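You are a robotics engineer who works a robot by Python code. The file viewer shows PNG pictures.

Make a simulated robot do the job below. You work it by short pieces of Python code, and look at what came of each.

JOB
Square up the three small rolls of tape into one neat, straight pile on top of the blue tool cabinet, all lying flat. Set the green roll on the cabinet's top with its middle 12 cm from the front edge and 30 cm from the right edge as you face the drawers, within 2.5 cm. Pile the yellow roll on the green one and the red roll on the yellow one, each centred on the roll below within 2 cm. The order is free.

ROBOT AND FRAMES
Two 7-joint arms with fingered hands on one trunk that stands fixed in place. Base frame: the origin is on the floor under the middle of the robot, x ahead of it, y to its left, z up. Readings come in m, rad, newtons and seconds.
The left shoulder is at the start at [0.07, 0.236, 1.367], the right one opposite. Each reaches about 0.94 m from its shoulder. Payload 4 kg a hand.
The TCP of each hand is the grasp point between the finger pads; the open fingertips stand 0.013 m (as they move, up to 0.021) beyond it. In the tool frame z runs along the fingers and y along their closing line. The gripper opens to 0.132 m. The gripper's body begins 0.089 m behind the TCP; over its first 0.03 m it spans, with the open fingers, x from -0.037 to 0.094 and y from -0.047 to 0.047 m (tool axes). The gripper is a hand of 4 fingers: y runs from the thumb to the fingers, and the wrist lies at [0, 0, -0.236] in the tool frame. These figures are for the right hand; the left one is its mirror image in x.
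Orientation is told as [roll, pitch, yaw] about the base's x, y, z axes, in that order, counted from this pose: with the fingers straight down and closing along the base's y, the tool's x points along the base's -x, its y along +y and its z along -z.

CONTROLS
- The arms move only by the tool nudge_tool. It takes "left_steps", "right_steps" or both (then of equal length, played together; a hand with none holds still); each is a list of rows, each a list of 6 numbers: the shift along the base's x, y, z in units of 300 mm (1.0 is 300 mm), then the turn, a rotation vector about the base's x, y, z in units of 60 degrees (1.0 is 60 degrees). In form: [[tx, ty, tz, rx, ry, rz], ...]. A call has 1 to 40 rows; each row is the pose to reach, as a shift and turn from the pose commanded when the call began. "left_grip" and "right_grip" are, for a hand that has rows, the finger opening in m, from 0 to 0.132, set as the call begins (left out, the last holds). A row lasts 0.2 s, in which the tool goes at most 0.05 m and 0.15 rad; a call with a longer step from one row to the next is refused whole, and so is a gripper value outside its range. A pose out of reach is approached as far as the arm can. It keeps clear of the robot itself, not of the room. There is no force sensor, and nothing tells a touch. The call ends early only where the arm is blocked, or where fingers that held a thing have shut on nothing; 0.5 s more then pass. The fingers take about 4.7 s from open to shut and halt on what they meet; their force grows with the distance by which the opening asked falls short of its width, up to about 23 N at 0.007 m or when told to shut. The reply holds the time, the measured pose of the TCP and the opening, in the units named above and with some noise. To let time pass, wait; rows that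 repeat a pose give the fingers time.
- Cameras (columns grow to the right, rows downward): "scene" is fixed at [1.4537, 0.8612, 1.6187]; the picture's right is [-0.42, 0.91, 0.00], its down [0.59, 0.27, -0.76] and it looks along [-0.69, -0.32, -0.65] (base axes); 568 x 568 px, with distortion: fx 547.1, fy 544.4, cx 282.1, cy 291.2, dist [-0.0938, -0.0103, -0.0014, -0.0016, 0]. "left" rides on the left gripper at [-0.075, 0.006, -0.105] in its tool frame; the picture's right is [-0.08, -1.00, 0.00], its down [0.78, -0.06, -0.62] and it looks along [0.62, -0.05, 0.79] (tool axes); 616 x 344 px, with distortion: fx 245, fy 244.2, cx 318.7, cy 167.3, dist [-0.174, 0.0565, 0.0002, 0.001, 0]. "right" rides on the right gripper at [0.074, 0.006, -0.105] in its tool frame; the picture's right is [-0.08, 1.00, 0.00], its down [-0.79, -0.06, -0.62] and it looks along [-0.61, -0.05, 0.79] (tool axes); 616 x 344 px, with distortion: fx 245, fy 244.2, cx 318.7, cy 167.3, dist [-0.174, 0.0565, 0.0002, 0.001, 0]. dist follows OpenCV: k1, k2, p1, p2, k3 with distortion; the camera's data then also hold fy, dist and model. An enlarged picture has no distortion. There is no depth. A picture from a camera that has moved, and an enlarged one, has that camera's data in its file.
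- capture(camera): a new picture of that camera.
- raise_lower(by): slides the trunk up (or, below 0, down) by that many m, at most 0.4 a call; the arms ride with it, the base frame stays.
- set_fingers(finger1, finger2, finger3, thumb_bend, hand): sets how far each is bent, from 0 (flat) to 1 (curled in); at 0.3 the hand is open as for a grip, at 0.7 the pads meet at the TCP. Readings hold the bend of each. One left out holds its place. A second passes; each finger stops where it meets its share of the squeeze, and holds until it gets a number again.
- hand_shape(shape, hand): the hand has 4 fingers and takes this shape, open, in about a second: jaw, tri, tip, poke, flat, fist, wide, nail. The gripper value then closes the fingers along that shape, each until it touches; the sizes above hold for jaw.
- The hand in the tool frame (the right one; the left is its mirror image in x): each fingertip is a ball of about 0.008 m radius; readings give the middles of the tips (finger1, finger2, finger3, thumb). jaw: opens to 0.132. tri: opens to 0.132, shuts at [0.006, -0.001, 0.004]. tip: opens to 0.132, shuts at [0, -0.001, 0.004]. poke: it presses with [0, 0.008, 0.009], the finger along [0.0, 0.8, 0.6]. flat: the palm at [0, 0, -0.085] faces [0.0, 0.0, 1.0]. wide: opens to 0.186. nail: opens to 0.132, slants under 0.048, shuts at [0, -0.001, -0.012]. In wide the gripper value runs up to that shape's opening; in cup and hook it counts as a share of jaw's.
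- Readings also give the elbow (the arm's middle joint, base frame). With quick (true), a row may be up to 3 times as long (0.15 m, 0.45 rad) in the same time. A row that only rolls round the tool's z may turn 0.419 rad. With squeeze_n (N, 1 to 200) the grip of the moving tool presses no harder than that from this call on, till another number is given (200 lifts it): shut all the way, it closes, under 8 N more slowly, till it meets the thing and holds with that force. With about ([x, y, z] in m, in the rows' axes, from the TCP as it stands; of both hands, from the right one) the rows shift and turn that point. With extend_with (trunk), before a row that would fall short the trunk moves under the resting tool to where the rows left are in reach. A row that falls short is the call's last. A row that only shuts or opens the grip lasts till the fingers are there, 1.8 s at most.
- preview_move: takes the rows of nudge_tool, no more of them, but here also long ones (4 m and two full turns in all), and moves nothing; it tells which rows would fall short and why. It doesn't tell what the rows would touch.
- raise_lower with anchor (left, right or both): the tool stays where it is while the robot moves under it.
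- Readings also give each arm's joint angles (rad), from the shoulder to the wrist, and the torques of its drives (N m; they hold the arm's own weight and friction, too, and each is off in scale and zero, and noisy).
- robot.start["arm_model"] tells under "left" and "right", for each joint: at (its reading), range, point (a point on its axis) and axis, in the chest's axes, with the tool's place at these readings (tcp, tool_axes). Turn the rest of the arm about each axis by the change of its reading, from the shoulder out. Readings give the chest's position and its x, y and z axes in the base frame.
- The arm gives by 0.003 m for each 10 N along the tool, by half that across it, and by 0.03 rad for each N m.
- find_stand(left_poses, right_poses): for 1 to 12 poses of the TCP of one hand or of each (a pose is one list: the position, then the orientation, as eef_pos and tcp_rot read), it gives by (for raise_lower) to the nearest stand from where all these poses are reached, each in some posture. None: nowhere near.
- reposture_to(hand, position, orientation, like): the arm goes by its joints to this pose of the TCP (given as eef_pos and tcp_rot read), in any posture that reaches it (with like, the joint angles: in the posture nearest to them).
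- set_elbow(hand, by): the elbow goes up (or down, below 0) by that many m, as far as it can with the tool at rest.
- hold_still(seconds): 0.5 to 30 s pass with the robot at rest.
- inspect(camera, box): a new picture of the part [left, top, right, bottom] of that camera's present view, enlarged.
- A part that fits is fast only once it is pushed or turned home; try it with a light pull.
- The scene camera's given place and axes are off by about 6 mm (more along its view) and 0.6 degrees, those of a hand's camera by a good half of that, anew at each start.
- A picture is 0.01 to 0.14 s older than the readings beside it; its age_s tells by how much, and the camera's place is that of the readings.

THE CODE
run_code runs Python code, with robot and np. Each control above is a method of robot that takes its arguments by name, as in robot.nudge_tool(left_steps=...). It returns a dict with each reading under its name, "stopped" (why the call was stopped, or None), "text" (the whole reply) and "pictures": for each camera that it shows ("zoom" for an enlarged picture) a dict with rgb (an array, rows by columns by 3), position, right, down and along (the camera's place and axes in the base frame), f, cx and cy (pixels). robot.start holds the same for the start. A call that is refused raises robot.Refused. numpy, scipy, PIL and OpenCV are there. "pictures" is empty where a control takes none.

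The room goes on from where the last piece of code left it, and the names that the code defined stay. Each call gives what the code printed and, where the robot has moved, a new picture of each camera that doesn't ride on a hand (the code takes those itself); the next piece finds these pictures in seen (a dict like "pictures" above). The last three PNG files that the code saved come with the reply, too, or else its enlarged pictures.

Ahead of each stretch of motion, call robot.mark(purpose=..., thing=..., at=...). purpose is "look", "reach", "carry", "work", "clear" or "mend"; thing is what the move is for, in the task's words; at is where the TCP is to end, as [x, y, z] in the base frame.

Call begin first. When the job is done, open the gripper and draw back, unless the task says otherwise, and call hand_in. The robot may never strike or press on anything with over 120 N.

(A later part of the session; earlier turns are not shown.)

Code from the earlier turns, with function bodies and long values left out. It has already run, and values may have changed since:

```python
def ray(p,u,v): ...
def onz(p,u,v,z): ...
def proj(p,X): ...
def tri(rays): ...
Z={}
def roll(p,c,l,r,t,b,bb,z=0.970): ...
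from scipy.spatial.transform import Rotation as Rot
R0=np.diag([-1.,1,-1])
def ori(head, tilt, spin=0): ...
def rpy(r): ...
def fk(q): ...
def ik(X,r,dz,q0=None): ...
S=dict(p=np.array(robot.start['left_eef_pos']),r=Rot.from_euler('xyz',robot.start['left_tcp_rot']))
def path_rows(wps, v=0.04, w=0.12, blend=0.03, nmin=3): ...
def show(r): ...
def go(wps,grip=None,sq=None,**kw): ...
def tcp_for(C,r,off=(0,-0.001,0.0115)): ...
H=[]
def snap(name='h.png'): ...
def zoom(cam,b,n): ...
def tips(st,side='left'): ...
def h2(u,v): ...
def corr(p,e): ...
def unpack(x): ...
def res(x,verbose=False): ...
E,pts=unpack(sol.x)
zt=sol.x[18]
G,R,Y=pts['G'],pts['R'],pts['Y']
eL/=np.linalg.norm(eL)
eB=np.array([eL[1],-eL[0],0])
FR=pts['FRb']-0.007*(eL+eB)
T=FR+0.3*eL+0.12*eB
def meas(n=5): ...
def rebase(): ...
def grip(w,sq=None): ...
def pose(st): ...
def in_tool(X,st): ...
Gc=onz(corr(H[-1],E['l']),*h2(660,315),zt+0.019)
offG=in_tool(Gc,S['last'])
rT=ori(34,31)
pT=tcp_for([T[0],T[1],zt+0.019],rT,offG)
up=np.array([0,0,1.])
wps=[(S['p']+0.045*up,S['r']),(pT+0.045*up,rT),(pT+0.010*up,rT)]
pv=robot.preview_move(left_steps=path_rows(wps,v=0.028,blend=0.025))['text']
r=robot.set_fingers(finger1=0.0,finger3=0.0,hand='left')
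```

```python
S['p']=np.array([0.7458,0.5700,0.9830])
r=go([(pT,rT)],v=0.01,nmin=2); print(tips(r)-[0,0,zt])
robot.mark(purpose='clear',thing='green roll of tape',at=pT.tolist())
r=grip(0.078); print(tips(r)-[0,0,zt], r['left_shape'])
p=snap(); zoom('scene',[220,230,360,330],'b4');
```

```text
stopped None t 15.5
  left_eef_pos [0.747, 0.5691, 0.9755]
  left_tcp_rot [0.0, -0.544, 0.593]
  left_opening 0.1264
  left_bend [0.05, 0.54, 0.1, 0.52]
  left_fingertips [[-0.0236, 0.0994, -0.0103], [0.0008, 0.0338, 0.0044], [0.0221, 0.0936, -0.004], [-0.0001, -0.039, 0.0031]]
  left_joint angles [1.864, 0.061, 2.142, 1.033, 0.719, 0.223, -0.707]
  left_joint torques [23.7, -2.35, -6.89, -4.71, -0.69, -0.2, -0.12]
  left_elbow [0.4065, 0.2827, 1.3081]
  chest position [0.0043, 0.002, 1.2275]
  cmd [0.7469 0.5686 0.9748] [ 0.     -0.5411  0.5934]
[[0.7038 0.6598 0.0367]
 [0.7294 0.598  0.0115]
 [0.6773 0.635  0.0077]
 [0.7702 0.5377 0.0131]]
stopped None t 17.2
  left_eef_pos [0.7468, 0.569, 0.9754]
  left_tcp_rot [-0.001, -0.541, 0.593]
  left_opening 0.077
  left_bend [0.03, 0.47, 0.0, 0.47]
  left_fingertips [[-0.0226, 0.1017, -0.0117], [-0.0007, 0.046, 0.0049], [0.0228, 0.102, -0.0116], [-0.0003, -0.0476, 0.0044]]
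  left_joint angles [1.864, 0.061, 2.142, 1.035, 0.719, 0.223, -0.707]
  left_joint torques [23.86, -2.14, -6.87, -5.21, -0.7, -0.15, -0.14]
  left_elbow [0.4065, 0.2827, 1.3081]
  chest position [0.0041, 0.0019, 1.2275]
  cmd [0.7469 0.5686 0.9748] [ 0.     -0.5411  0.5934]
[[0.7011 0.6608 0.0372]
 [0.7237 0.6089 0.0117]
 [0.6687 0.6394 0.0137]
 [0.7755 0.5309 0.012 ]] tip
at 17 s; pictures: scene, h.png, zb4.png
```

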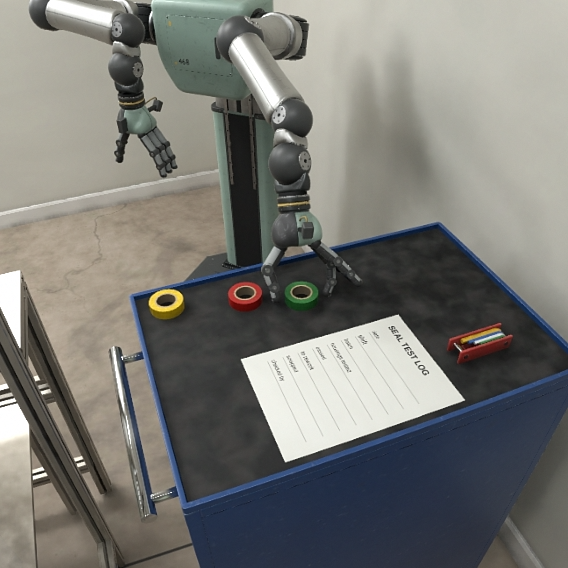

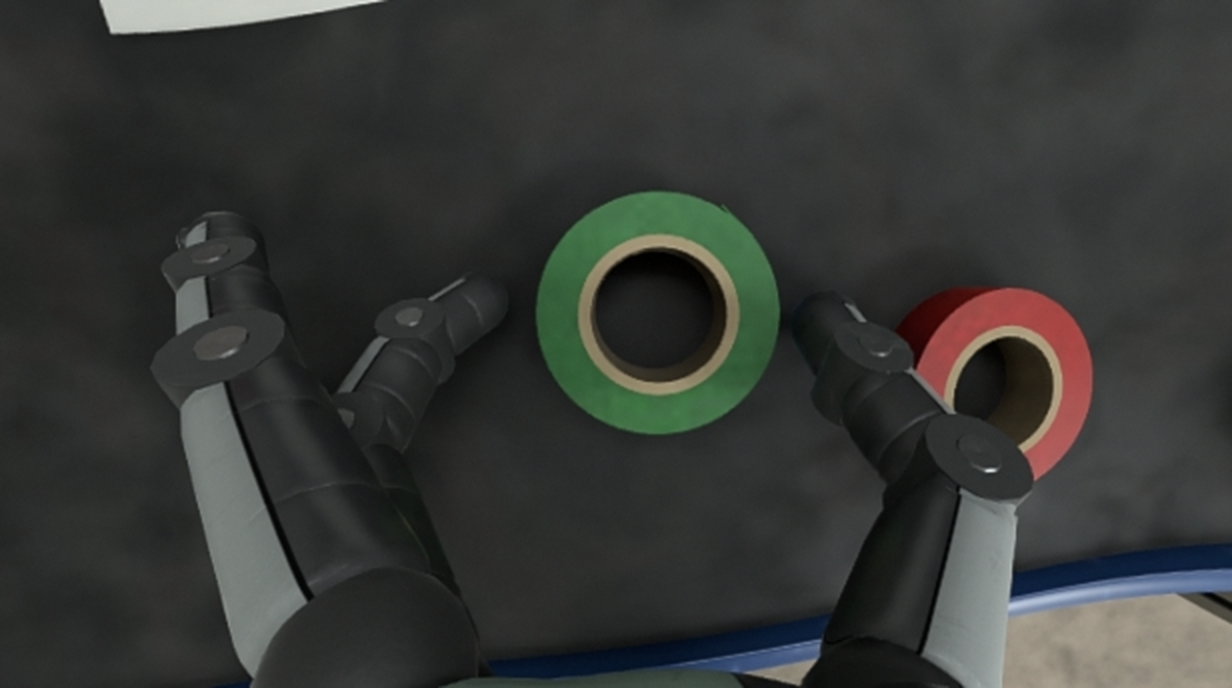

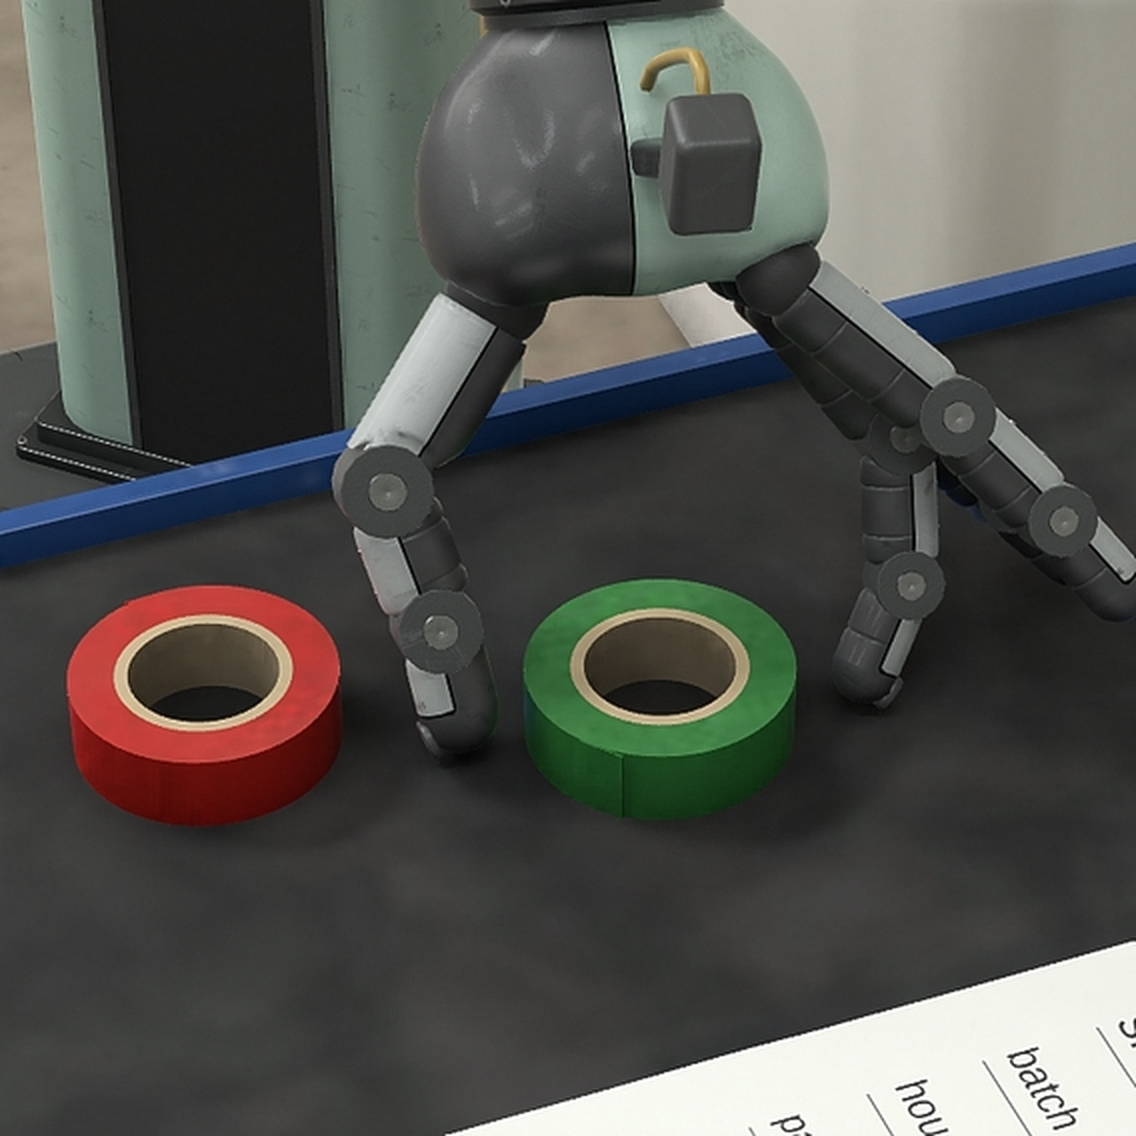

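```python
g1=onz(corr(H[-1],E['l']),*h2(659,314),zt+0.019); g2=onz(corr(Z['b4'],E['s']),*h2(660,666),zt+0.019); print(g1,g2)
print('red',onz(corr(H[-1],E['l']),*h2(1004,388),zt+0.019),onz(corr(Z['b4'],E['s']),*h2(203,672),zt+0.019))
G2=(g1+g2)/2; print('green from right/front',(G2-FR)@eL,(G2-FR)@eB)
def ori2(h,t,b=0): return Rot.from_euler('z',h,degrees=True)*Rot.from_euler('x',b,degrees=True)*Rot.from_euler('y',-t,degrees=True)
def hand(w):
    ch=dict(th=[(0,-w/2-.009,.004,.010),(0,-w/2-.016,-.021,.0125),(0,-w/2-.02,-.052,.014)],
            f2=[(0,w/2+.008,.004,.0085),(0,w/2+.02,-.016,.0105),(0,w/2+.02,-.046,.011)],
            f3=[(.023,.1025,-.0125,.0085),(.023,.03,-.09,.012)],f1=[(-.023,.1025,-.0125,.0085),(-.023,.03,-.09,.012)])
    return {k:np.vstack([np.linspace(a,b,15) for a,b in zip(v[:-1],v[1:])]) for k,v in ch.items()}
def dcyl(X,C,h):
    a=np.linalg.norm(X[:,:2]-C[:2],axis=1)-0.031; b=X[:,2]-zt-h
    return np.where((a<0)&(b<0),np.maximum(a,b),np.hypot(np.maximum(a,0),np.maximum(b,0)))
def drim(X,e):
    a=np.abs((X-FR)@e-0.0035)-0.0035; b=X[:,2]-zt-0.01
    return np.hypot(np.maximum(a,0),np.maximum(b,0))
def clear(p,r,w,cyl):
    out={}
    for k,v in hand(w).items():
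        X=p+v[:,:3]@(r.as_matrix()@R0).T
        for n,d in [('mat',X[:,2]-zt),('front',drim(X,eB)),('right',drim(X,eL))]+[(n,dcyl(X,C,h)) for n,C,h in cyl]:
            m=(d-v[:,3]).min()
            if m<0.012: out[k+'-'+n]=round(float(m)*1000,1)
    return out
for h in (0,4,8,12):
  for t,b in ((38,0),(38,2.5),(40,2.5),(42,3)):
    r_=ori2(h,t,b); p_=tcp_for([Y[0],Y[1],zt+0.0125],r_,(0,-0.001,0.004))
    pv=robot.preview_move(left_steps=path_rows([(S['p']+.05*up,S['r']),(p_+.05*up,r_),(p_,r_)]))['text'][:40].replace('\n',' ')
    print(h,t,b,round(ik(p_,r_,-0.138)[0][3],2),clear(p_,r_,0.074,[('red',R,.019)]),pv)
```

```text
[0.7483 0.5672 0.9788] [0.7496 0.5677 0.9788]
red [0.7937 0.4731 0.9788] [0.7932 0.4735 0.9788]
green from right/front 0.2998094527154322 0.12047432562438373
0 38 0 0.72 {'th-mat': 2.5, 'th-front': 1.1, 'f2-mat': 4.0, 'f3-mat': 2.8, 'f3-red': 11.1} every row is in reach left fingertips at
0 38 2.5 0.75 {'th-mat': 0.5, 'th-front': -0.5, 'f2-mat': 6.0, 'f3-mat': 7.4, 'f3-red': 11.7} every row is in reach left fingertips at
0 40 2.5 0.81 {'th-mat': 0.5, 'th-front': -0.7, 'f2-mat': 6.0, 'f3-mat': 6.4, 'f3-red': 11.5} every row is in reach left fingertips at
0 42 3 0.87 {'th-mat': 0.1, 'th-front': -1.3, 'f2-mat': 6.4, 'f3-mat': 6.3, 'f3-red': 11.3} every row is in reach left fingertips at
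4 38 0 0.76 {'th-mat': 2.5, 'th-front': 2.7, 'th-right': 10.9, 'f2-mat': 4.0, 'f3-mat': 2.8, 'f3-red': 7.0} every row is in reach left fingertips at
4 38 2.5 0.77 {'th-mat': 0.5, 'th-front': 1.0, 'th-right': 10.7, 'f2-mat': 6.0, 'f3-mat': 7.4, 'f3-red': 7.1} every row is in reach left fingertips at
4 40 2.5 0.83 {'th-mat': 0.5, 'th-front': 0.7, 'th-right': 10.7, 'f2-mat': 6.0, 'f3-mat': 6.4, 'f3-red': 7.1} every row is in reach left fingertips at
4 42 3 0.89 {'th-mat': 0.1, 'th-front': 0.1, 'th-right': 10.7, 'f2-mat': 6.4, 'f3-mat': 6.3, 'f3-red': 7.0} every row is in reach left fingertips at
8 38 0 0.78 {'th-mat': 2.5, 'th-front': 4.3, 'th-right': 8.9, 'f2-mat': 4.0, 'f3-mat': 2.8, 'f3-red': 2.5} every row is in reach left fingertips at
8 38 2.5 0.78 {'th-mat': 0.5, 'th-front': 2.6, 'th-right': 8.8, 'f2-mat': 6.0, 'f3-mat': 7.4, 'f3-red': 2.5} every row is in reach left fingertips at
8 40 2.5 0.85 {'th-mat': 0.5, 'th-front': 2.2, 'th-right': 8.8, 'f2-mat': 6.0, 'f3-mat': 6.4, 'f3-red': 2.6} every row is in reach left fingertips at
8 42 3 0.9 {'th-mat': 0.1, 'th-front': 1.5, 'th-right': 8.8, 'f2-mat': 6.4, 'f3-mat': 6.3, 'f3-red': 2.6} every row is in reach left fingertips at
12 38 0 0.79 {'th-mat': 2.5, 'th-front': 6.0, 'th-right': 7.1, 'f2-mat': 4.0, 'f3-mat': 2.8, 'f3-red': -0.7} every row is in reach left fingertips at
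12 38 2.5 0.79 {'th-mat': 0.5, 'th-front': 4.3, 'th-right': 6.9, 'f2-mat': 6.0, 'f3-mat': 7.4, 'f3-red': -0.7} every row is in reach left fingertips at
12 40 2.5 0.85 {'th-mat': 0.5, 'th-front': 3.9, 'th-right': 6.9, 'f2-mat': 6.0, 'f3-mat': 6.4, 'f3-red': -0.7} every row is in reach left fingertips at
12 42 3 0.9 {'th-mat': 0.1, 'th-front': 3.1, 'th-right': 7.0, 'f2-mat': 6.4, 'f3-mat': 6.3, 'f3-red': -0.6} every row is in reach left fingertips at
at 17 s; pictures: scene
```

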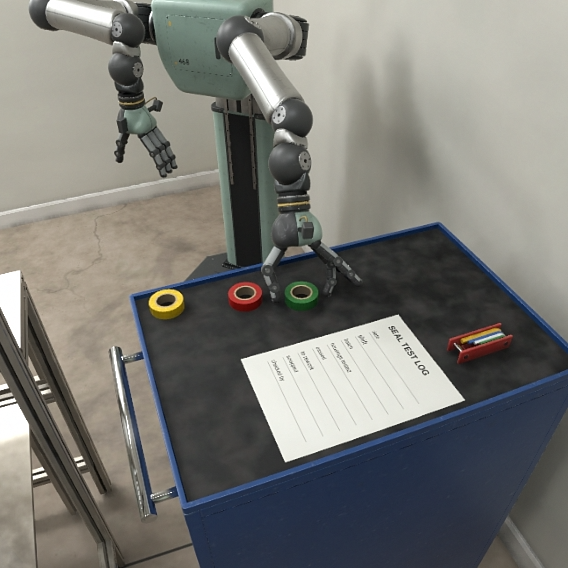

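```python
rY=ori2(6,37.5); pY=tcp_for([Y[0],Y[1],zt+0.0125],rY,(0,-0.001,0.004))
wps=[(S['p']+.05*up,S['r']),(pY+.05*up,rY),(pY+0.024*up,rY)]
pv=robot.preview_move(left_steps=path_rows(wps,v=0.035,blend=0.022))['text']; print(pv)
if pv.startswith('every row'):
    robot.mark(purpose='reach',thing='yellow roll of tape',at=pY.tolist())
    r=go(wps,grip=0.074,v=0.035,blend=0.022); print(tips(r)-[0,0,zt])
    p=snap(); zoom('scene',[120,220,270,340],'b4');
```

```text
every row is in reach
left fingertips at the last pose, as now bent (base frame): [[0.868, 0.453, 1.023], [0.865, 0.397, 0.996], [0.831, 0.45, 0.996], [0.875, 0.304, 0.997]]
stopped None t 20.8
  left_eef_pos [0.8673, 0.3515, 1.0001]
  left_tcp_rot [0.003, -0.651, 0.108]
  left_opening 0.0739
  left_bend [0.02, 0.48, 0.03, 0.47]
  left_fingertips [[-0.0226, 0.1017, -0.0117], [0.0001, 0.0452, 0.0055], [0.0231, 0.1008, -0.0096], [0.0006, -0.0459, 0.0042]]
  left_joint angles [1.815, -0.119, 2.197, 0.796, 0.752, 0.168, -0.782]
  left_joint torques [26.3, -0.54, -5.77, -5.15, -0.69, -0.35, -0.21]
  left_elbow [0.412, 0.2213, 1.2951]
  chest position [0.0056, 0.0003, 1.2277]
  cmd [0.8676 0.3519 0.9995] [-0.     -0.6545  0.1047]
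[[0.867  0.4537 0.0636]
 [0.8656 0.3968 0.036 ]
 [0.8322 0.4491 0.0342]
 [0.8744 0.3061 0.0365]]
at 21 s; pictures: scene, h.png, zb4.png
```

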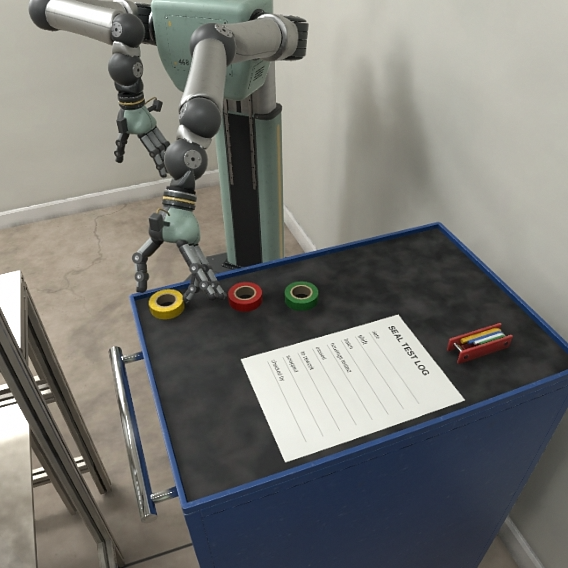

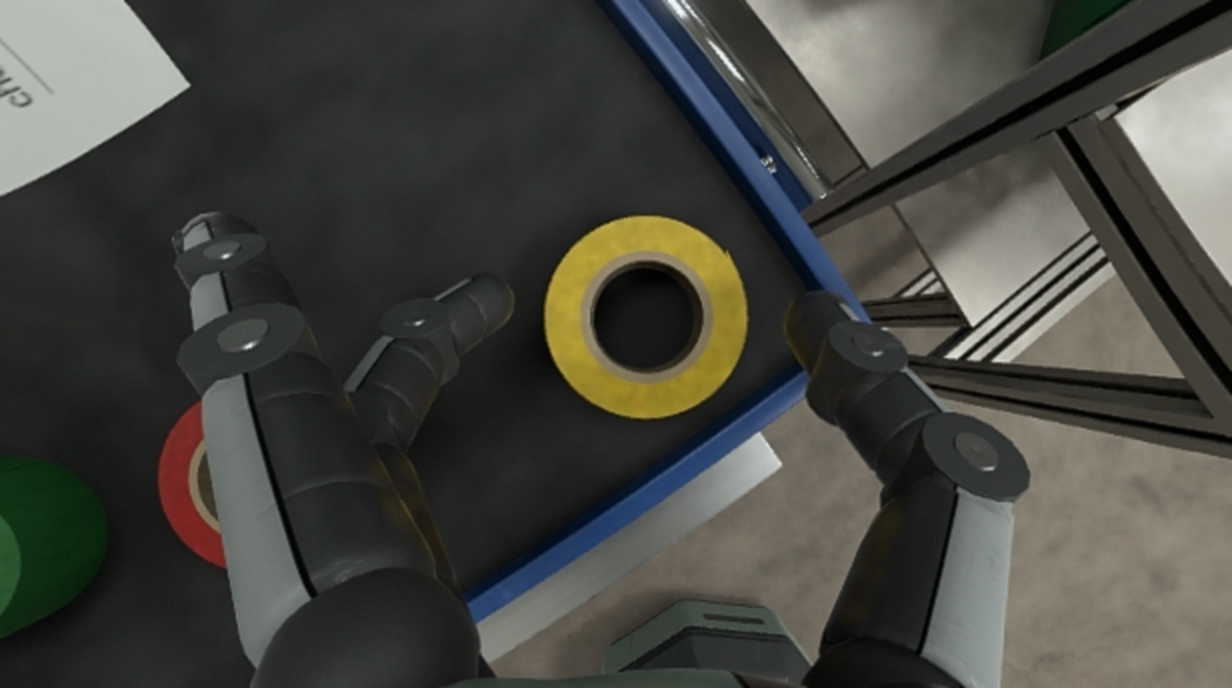

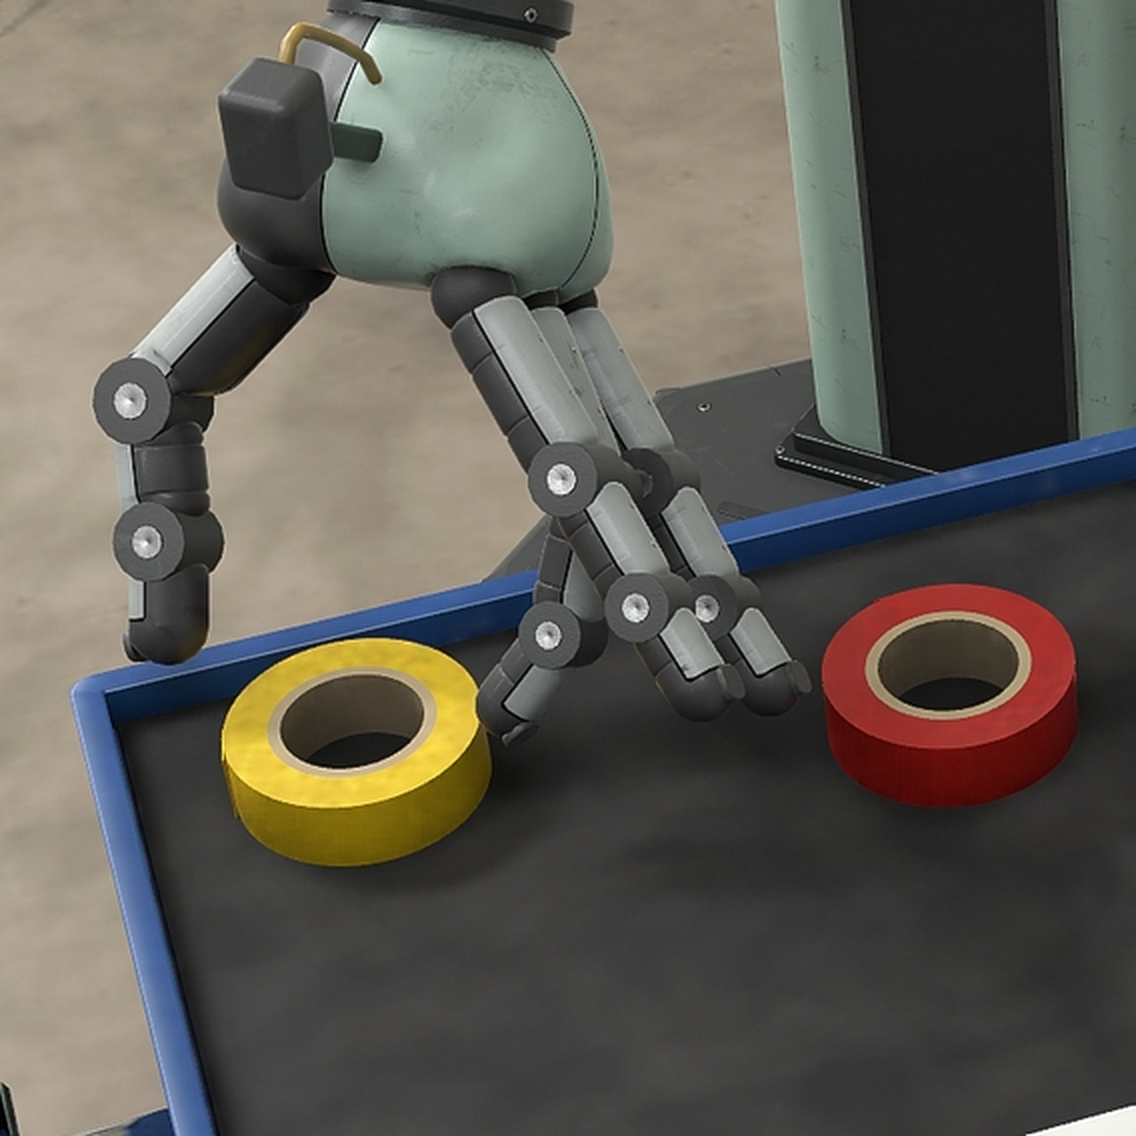

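```python
y1=onz(corr(H[-1],E['l']),*h2(646,317),zt+0.019); print(y1,Y)
rebase()
Yc=(2*y1+Y)/3
pY=tcp_for([Yc[0],Yc[1],zt+0.0125],rY,(0,-0.001,0.0045))
assert np.linalg.norm(y1-Y)<0.004
r=go([(pY,rY)],v=0.012); tp=tips(r); print(tp-[0,0,zt])
mid=(tp[1]+tp[3])/2
if r['stopped'] is None and np.linalg.norm(mid[:2]-Yc[:2])<0.003 and mid[2]-zt<0.0145:
    r=grip(0.0,10); print(tips(r)-[0,0,zt])
p=snap(); zoom('scene',[120,220,270,340],'b4');
```

```text
[0.8677 0.3503 0.9788] [0.8701 0.3512 0.9788]
at [0.8673 0.3515 1.0001] [ 0.003 -0.651  0.108]
stopped None t 21.9
  left_eef_pos [0.8659, 0.35, 0.9762]
  left_tcp_rot [0.007, -0.658, 0.098]
  left_opening 0.0739
  left_bend [0.02, 0.48, 0.03, 0.47]
  left_fingertips [[-0.0226, 0.1017, -0.0117], [0.0001, 0.0452, 0.0055], [0.0231, 0.1008, -0.0096], [0.0006, -0.0459, 0.0042]]
  left_joint angles [1.778, -0.129, 2.19, 0.815, 0.726, 0.119, -0.792]
  left_joint torques [26.14, -0.58, -6.12, -4.93, -0.9, -0.39, -0.17]
  left_elbow [0.4142, 0.2167, 1.2812]
  chest position [0.0056, 0.0003, 1.2277]
  cmd [0.8657 0.3513 0.9758] [-0.     -0.6545  0.1047]
[[0.8662 0.4521 0.0401]
 [0.8645 0.3953 0.0123]
 [0.8316 0.4478 0.0104]
 [0.8727 0.3046 0.0125]]
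stopped None t 23.6
  left_eef_pos [0.8658, 0.3515, 0.9777]
  left_tcp_rot [0.012, -0.658, 0.097]
  left_opening 0.0548
  left_bend [0.15, 0.54, 0.11, 0.53]
  left_fingertips [[-0.0238, 0.0884, -0.0016], [0.0002, 0.0357, 0.0044], [0.0237, 0.093, -0.0049], [0.0001, -0.038, 0.003]]
  left_joint angles [1.778, -0.129, 2.19, 0.815, 0.726, 0.12, -0.792]
  left_joint torques [25.68, -1.1, -5.5, -5.27, -0.53, -0.34, -0.06]
  left_elbow [0.4147, 0.2136, 1.2829]
  chest position [0.0053, 0.0003, 1.2277]
  cmd [0.8657 0.3513 0.9758] [-0.     -0.6545  0.1047]
[[0.8744 0.4411 0.0346]
 [0.8646 0.3873 0.0147]
 [0.8345 0.4418 0.0082]
 [0.8715 0.3139 0.0151]]
at 24 s; pictures: scene, h.png, zb4.png
```

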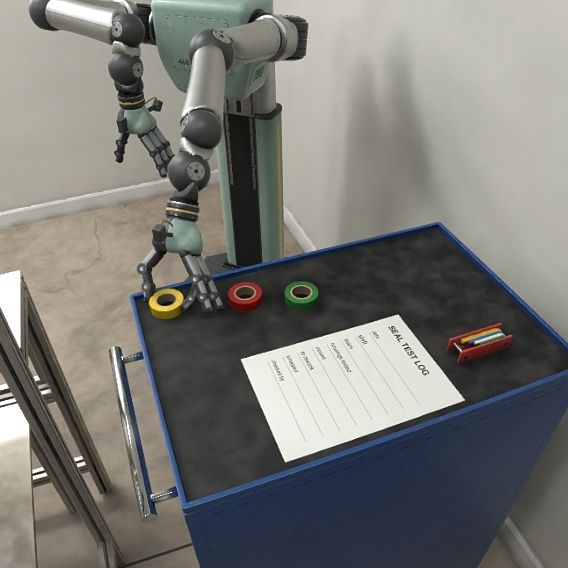

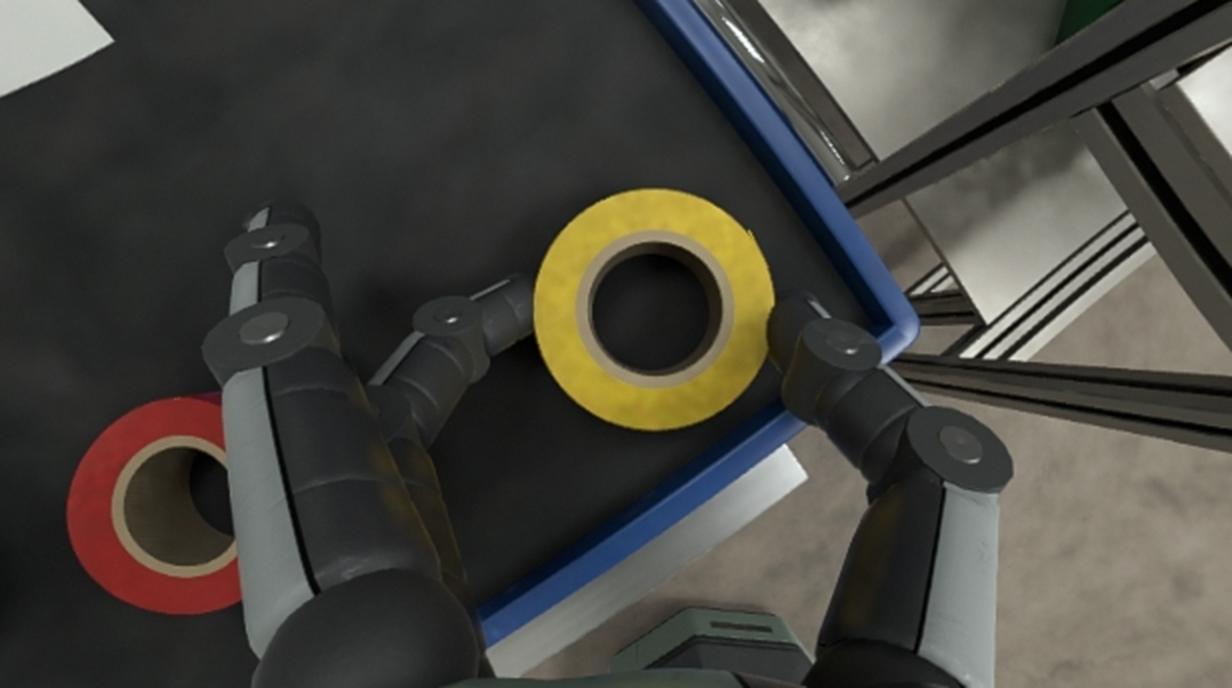

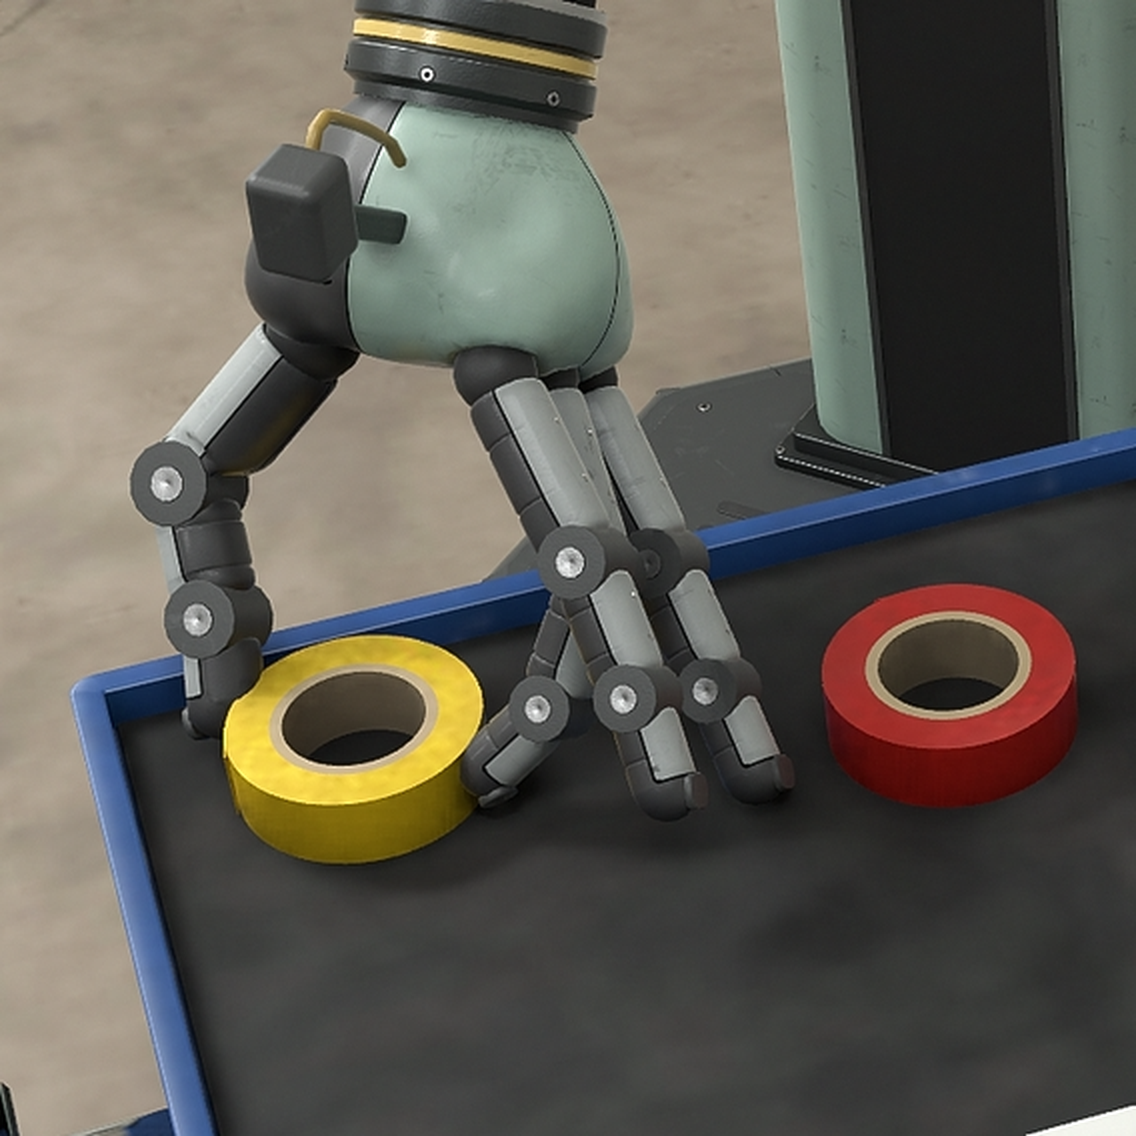

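```python
Yh,err=tri([ray(corr(H[-1],E['l']),*h2(655,309)),ray(corr(Z['b4'],E['s']),*h2(353,717))]); print(Yh,err)
Yh=onz(corr(H[-1],E['l']),*h2(655,309),zt+0.020)
offY=in_tool(Yh,S['last']); print(offY)
rT2=ori2(27,37.5); pT2=tcp_for([G2[0],G2[1],zt+0.038],rT2,offY); print(pT2)
wps=[(S['p']+0.058*up,S['r']),(pT2+0.04*up,rT2),(pT2+0.010*up,rT2)]
pv=robot.preview_move(left_steps=path_rows(wps,v=0.028,blend=0.022))['text']; print(pv)
if pv.startswith('every row'):
    robot.mark(purpose='carry',thing='yellow roll of tape',at=pT2.tolist())
    r=go(wps,v=0.028,blend=0.022); print(tips(r)-[0,0,zt])
    p=snap(); zoom('scene',[220,230,360,330],'b4');
```

```text
[0.868  0.3507 0.9785] [np.float64(0.000622049592231619), np.float64(0.000622049592231491)]
[-0.0026 -0.0004 -0.0006]
[0.7472 0.567  0.9957]
every row is in reach
left fingertips at the last pose, as now bent (base frame): [[0.722, 0.654, 1.022], [0.734, 0.599, 1.002], [0.687, 0.641, 0.995], [0.766, 0.534, 1.003]]
stopped None t 27.2
  left_eef_pos [0.746, 0.568, 1.005]
  left_tcp_rot [-0.001, -0.659, 0.468]
  left_opening 0.0548
  left_bend [0.25, 0.54, 0.15, 0.53]
  left_fingertips [[-0.0235, 0.079, 0.0029], [0.0002, 0.0357, 0.0044], [0.0223, 0.0891, -0.0008], [0.0001, -0.038, 0.003]]
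  left_joint angles [1.885, -0.012, 2.033, 1.187, 0.771, -0.009, -0.82]
  left_joint torques [23.94, -2.51, -7.95, -4.77, -0.88, -0.28, -0.14]
  left_elbow [0.4072, 0.2596, 1.3193]
  chest position [0.0052, 0.0008, 1.2282]
  cmd [0.7472 0.567  1.0057] [-0.     -0.6545  0.4712]
[[0.7286 0.6477 0.0573]
 [0.7322 0.601  0.0416]
 [0.6897 0.6394 0.0321]
 [0.7647 0.5349 0.0428]]
at 27 s; pictures: scene, h.png, zb4.png
```

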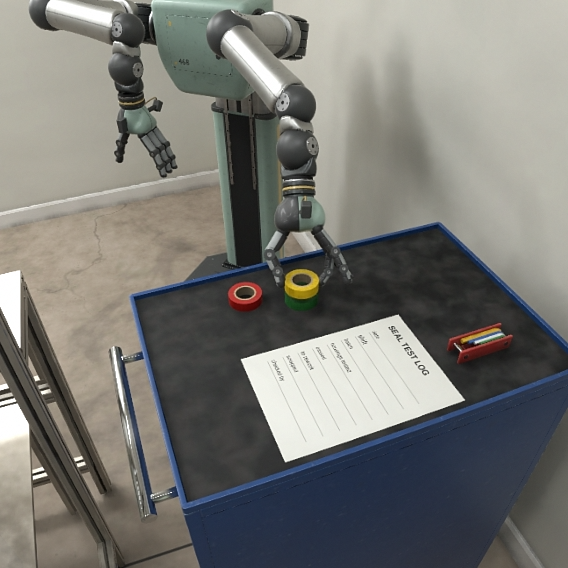

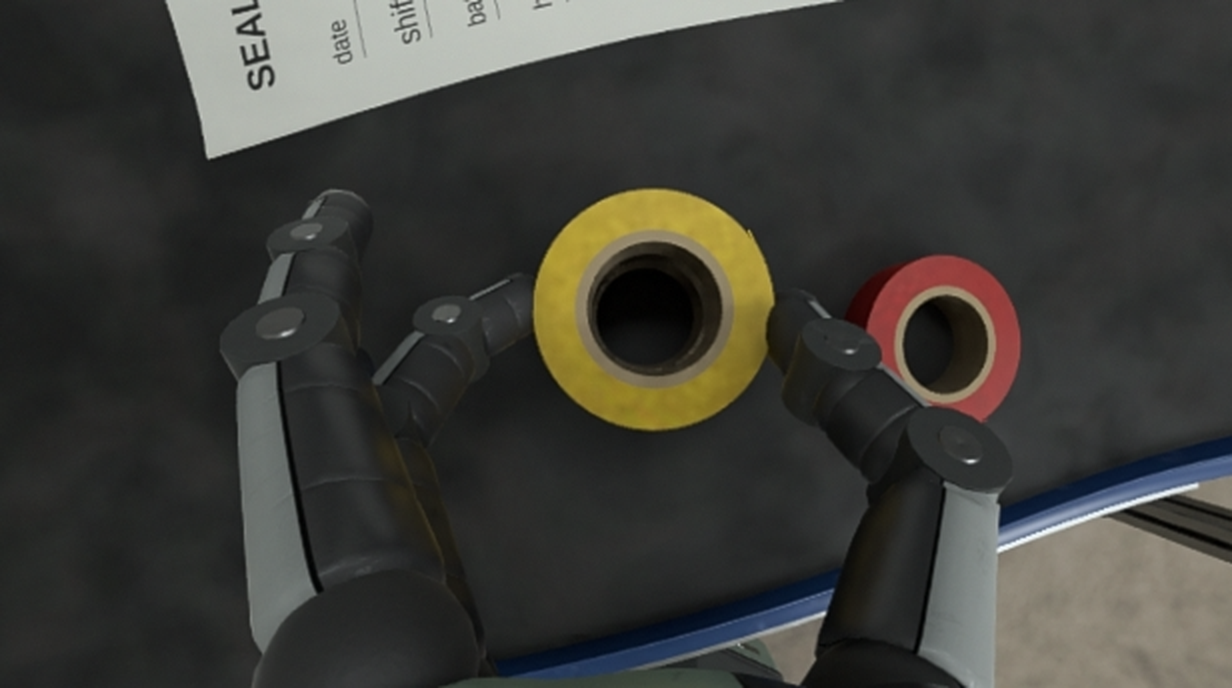

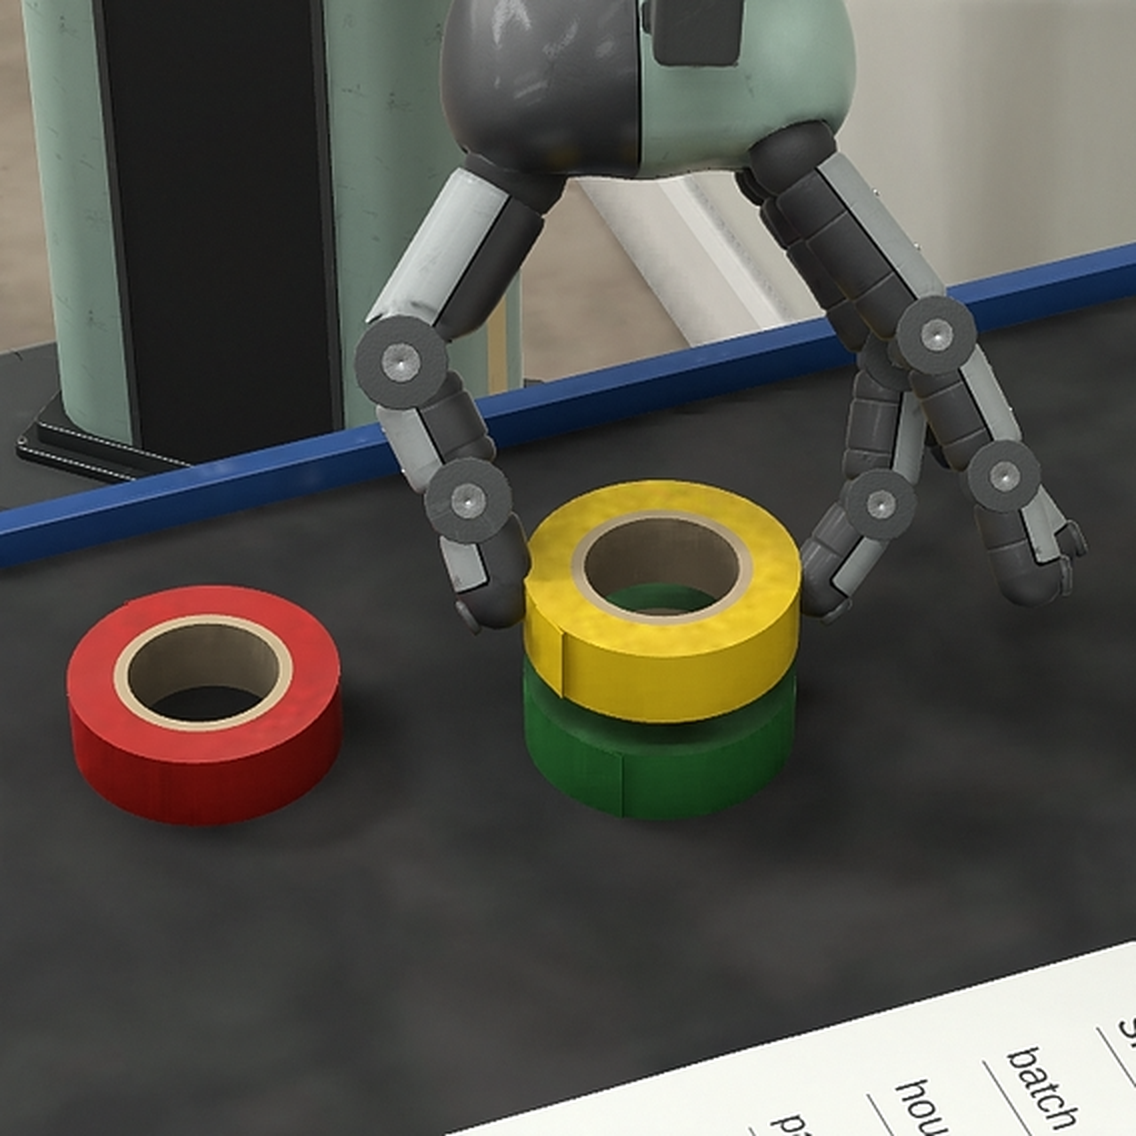

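```python
Yh,err=tri([ray(corr(H[-1],E['l']),*h2(655,309)),ray(corr(Z['b4'],E['s']),*h2(662,566))]); print(Yh,err,G2)
d=np.r_[G2[:2]-Yh[:2],-0.0093]; print(d)
assert np.linalg.norm(d[:2])<0.004
r=go([(S['p']+d,S['r'])],v=0.01,nmin=2)
robot.mark(purpose='clear',thing='yellow roll of tape',at=S['p'].tolist())
r=grip(0.078); print(tips(r)-[0,0,zt])
p=snap(); zoom('scene',[220,230,360,330],'b4');
for h in (45,50,55,60,65):
  for t in (30,33,36):
    r_=ori2(h,t); p_=tcp_for([R[0],R[1],zt+0.0128],r_,(0,-0.001,0.0045))
    pv=robot.preview_move(left_steps=path_rows([(S['p']+.04*up,S['r']),(p_+.06*up,r_),(p_,r_)]))['text'][:22].replace('\n',' ')
    print(h,t,round(ik(p_,r_,-0.138)[0][3],2),clear(p_,r_,0.076,[('pile',G2,.038)]),pv)
```

```text
[0.7491 0.5681 1.0077] [np.float64(0.00038567934574097756), np.float64(0.0003856793457410307)] [0.7489 0.5675 0.9788]
[-0.0001 -0.0007 -0.0093]
stopped None t 28.0
  left_eef_pos [0.7464, 0.5661, 0.9963]
  left_tcp_rot [-0.001, -0.659, 0.468]
  left_opening 0.0548
  left_bend [0.25, 0.54, 0.15, 0.53]
  left_fingertips [[-0.0235, 0.079, 0.0029], [0.0002, 0.0357, 0.0044], [0.0223, 0.0891, -0.0008], [0.0001, -0.038, 0.003]]
  left_joint angles [1.887, -0.007, 2.068, 1.194, 0.744, -0.005, -0.84]
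  left_joint torques [23.78, -2.64, -7.93, -4.56, -0.77, -0.4, -0.14]
  left_elbow [0.4075, 0.2583, 1.3202]
  chest position [0.0055, 0.0004, 1.225]
  cmd [0.7471 0.5664 0.9964] [-0.     -0.6545  0.4712]
stopped None t 29.7
  left_eef_pos [0.7463, 0.5657, 0.9967]
  left_tcp_rot [-0.001, -0.661, 0.468]
  left_opening 0.078
  left_bend [0.02, 0.47, 0.02, 0.47]
  left_fingertips [[-0.0241, 0.1015, -0.0124], [0.0004, 0.0467, 0.0051], [0.0231, 0.1009, -0.0111], [-0.0004, -0.0485, 0.0034]]
  left_joint angles [1.888, -0.007, 2.066, 1.194, 0.744, -0.005, -0.84]
  left_joint torques [23.04, -2.04, -7.64, -4.62, -0.77, -0.31, -0.13]
  left_elbow [0.4027, 0.2606, 1.3209]
  chest position [0.0054, 0.0003, 1.225]
  cmd [0.7471 0.5664 0.9964] [-0.     -0.6545  0.4712]
[[0.7107 0.6615 0.0614]
 [0.7278 0.6087 0.0326]
 [0.6785 0.6445 0.0314]
 [0.7703 0.5235 0.0345]]
45 30 0.86 {'th-mat': 3.2, 'f2-mat': 4.7, 'f3-mat': 7.5, 'f1-pile': -7.5} every row is in reach 
45 33 0.94 {'th-mat': 3.2, 'f2-mat': 4.7, 'f3-mat': 6.0, 'f1-pile': -6.9} every row is in reach 
45 36 1.01 {'th-mat': 3.2, 'f2-mat': 4.7, 'f3-mat': 4.5, 'f1-pile': -6.4} every row is in reach 
50 30 0.83 {'th-mat': 3.2, 'f2-mat': 4.7, 'f3-mat': 7.5, 'f1-pile': -5.9} every row is in reach 
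50 33 0.9 {'th-mat': 3.2, 'f2-mat': 4.7, 'f3-mat': 6.0, 'f1-pile': -4.5} every row is in reach 
50 36 0.96 {'th-mat': 3.2, 'f2-mat': 4.7, 'f3-mat': 4.5, 'f1-pile': -3.0} every row is in reach 
55 30 0.78 {'th-mat': 3.2, 'f2-mat': 4.7, 'f3-mat': 7.5, 'f1-pile': 2.8} every row is in reach 
55 33 0.85 {'th-mat': 3.2, 'f2-mat': 4.7, 'f3-mat': 6.0, 'f1-pile': 4.2} every row is in reach 
55 36 0.91 {'th-mat': 3.2, 'f2-mat': 4.7, 'f3-mat': 4.5, 'f1-pile': 5.6} every row is in reach 
60 30 0.72 {'th-mat': 3.2, 'f2-mat': 4.7, 'f3-mat': 7.5, 'f1-pile': 11.6} every row is in reach 
60 33 0.79 {'th-mat': 3.2, 'f2-mat': 4.7, 'f3-mat': 6.0} every row is in reach 
60 36 0.84 {'th-mat': 3.2, 'f2-mat': 4.7, 'f3-mat': 4.5} every row is in reach 
65 30 0.65 {'th-mat': 3.2, 'f2-mat': 4.7, 'f3-mat': 7.5, 'f3-front': 8.8} every row is in reach 
65 33 0.71 {'th-mat': 3.2, 'f2-mat': 4.7, 'f3-mat': 6.0, 'f3-front': 8.3} every row is in reach 
65 36 0.77 {'th-mat': 3.2, 'f2-mat': 4.7, 'f3-mat': 4.5, 'f3-front': 7.8} every row is in reach
at 30 s; pictures: scene, h.png, zb4.png
```

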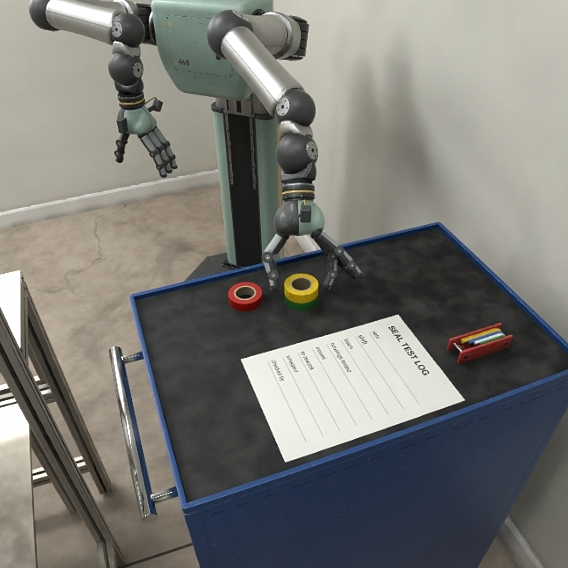

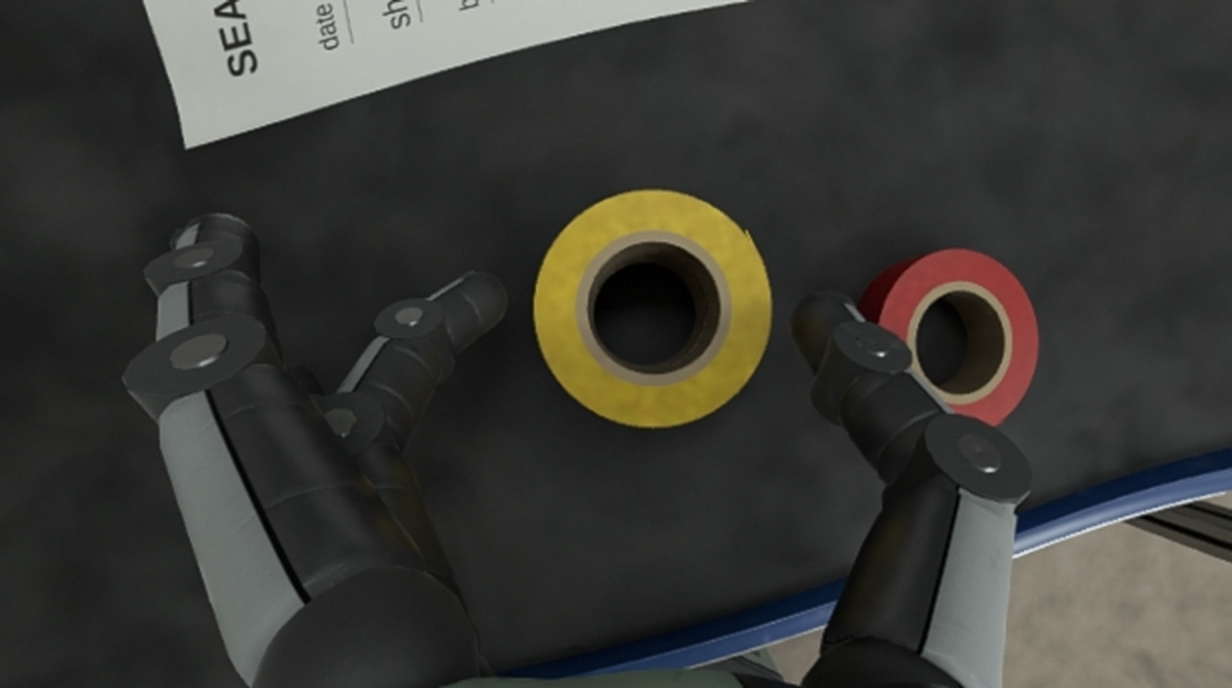

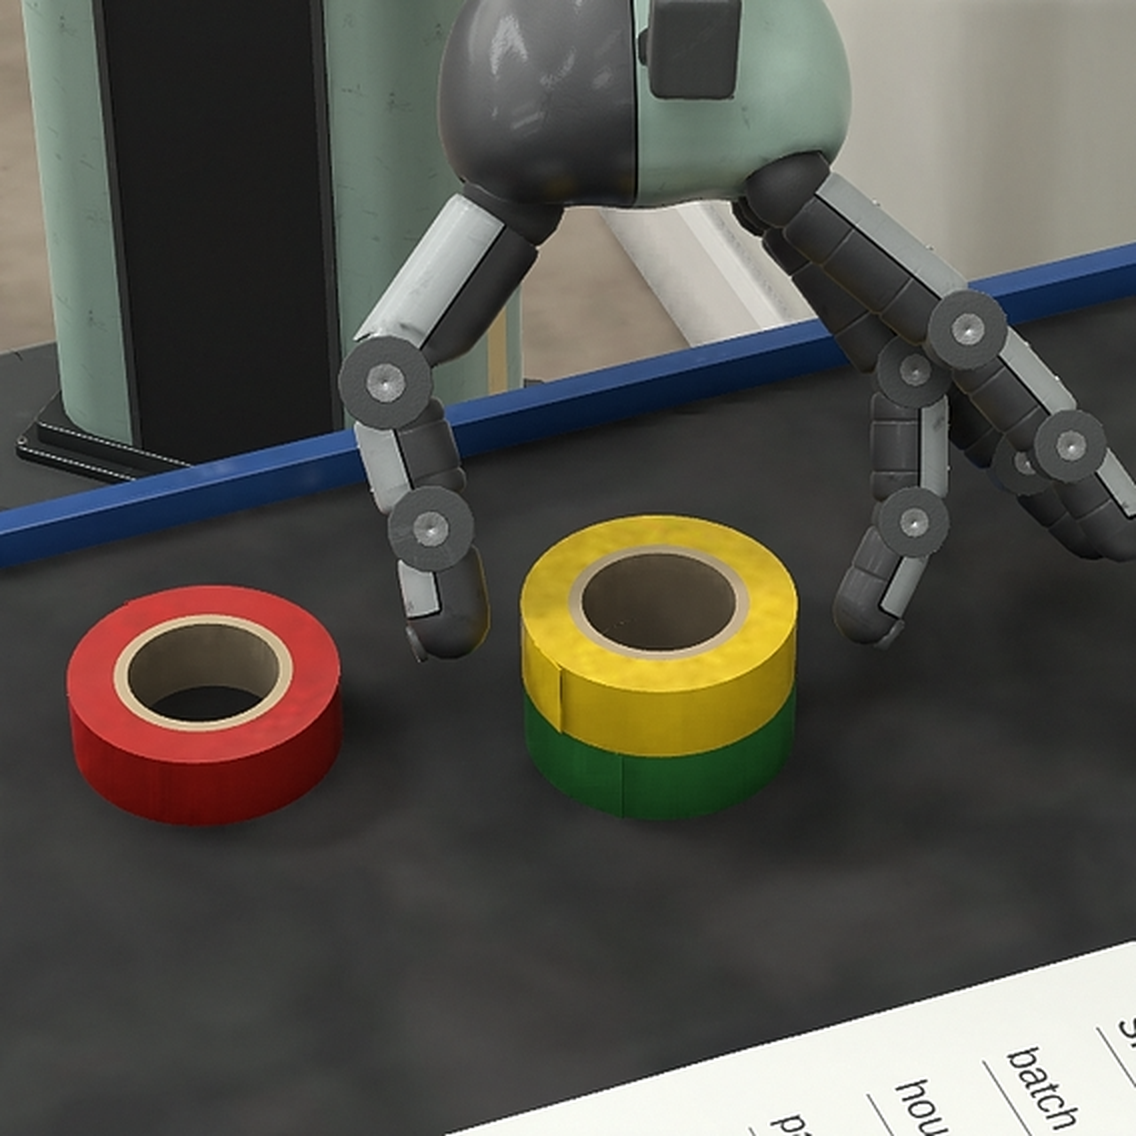

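```python
Y2,err=tri([ray(corr(H[-1],E['l']),*h2(654,308)),ray(corr(Z['b4'],E['s']),*h2(659,602))]); print('yellow',Y2,err)
rR=ori2(67,34.5); pR=tcp_for([R[0],R[1],zt+0.0125],rR,(0,-0.001,0.0045))
print(clear(pR,rR,0.078,[('pile',G2,.038)]))
wps=[(S['p']+.042*up,S['r']),(pR+.062*up,rR),(pR+0.024*up,rR)]
rows=path_rows(wps,v=0.03,blend=0.02)
for row in rows:
    p_=S['p']+np.array(row[:3])*.3; r_=Rot.from_rotvec(np.array(row[3:])*np.pi/3)*S['r']
    print(p_,clear(p_,r_,0.078,[('pile',G2,.038),('red',R,.019)]))
print(robot.preview_move(left_steps=rows)['text'])
```

```text
yellow [0.7486 0.5672 0.9966] [np.float64(0.00032967841535671395), np.float64(0.00032967841535642826)]
{'th-mat': 2.9, 'f2-mat': 4.4, 'f3-mat': 5.0, 'f3-front': 5.0}
[0.7471 0.5664 1.0038] {'th-pile': 7.4, 'f2-pile': 7.6}
[0.7471 0.5663 1.0204] {}
[0.7496 0.5609 1.0364] {}
[0.7561 0.547  1.0383] {}
[0.7631 0.5319 1.0383] {}
[0.7701 0.5169 1.0382] {}
[0.7772 0.5018 1.0381] {}
[0.7842 0.4868 1.0381] {}
[0.7899 0.4746 1.0328] {}
[0.7912 0.4717 1.0175] {}
[0.7912 0.4717 1.0048] {}
[0.7912 0.4717 1.    ] {}
every row is in reach
left fingertips at the last pose, as now bent (base frame): [[0.702, 0.523, 1.023], [0.749, 0.493, 0.996], [0.689, 0.488, 0.996], [0.836, 0.455, 0.997]]
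at 30 s; pictures: scene
```

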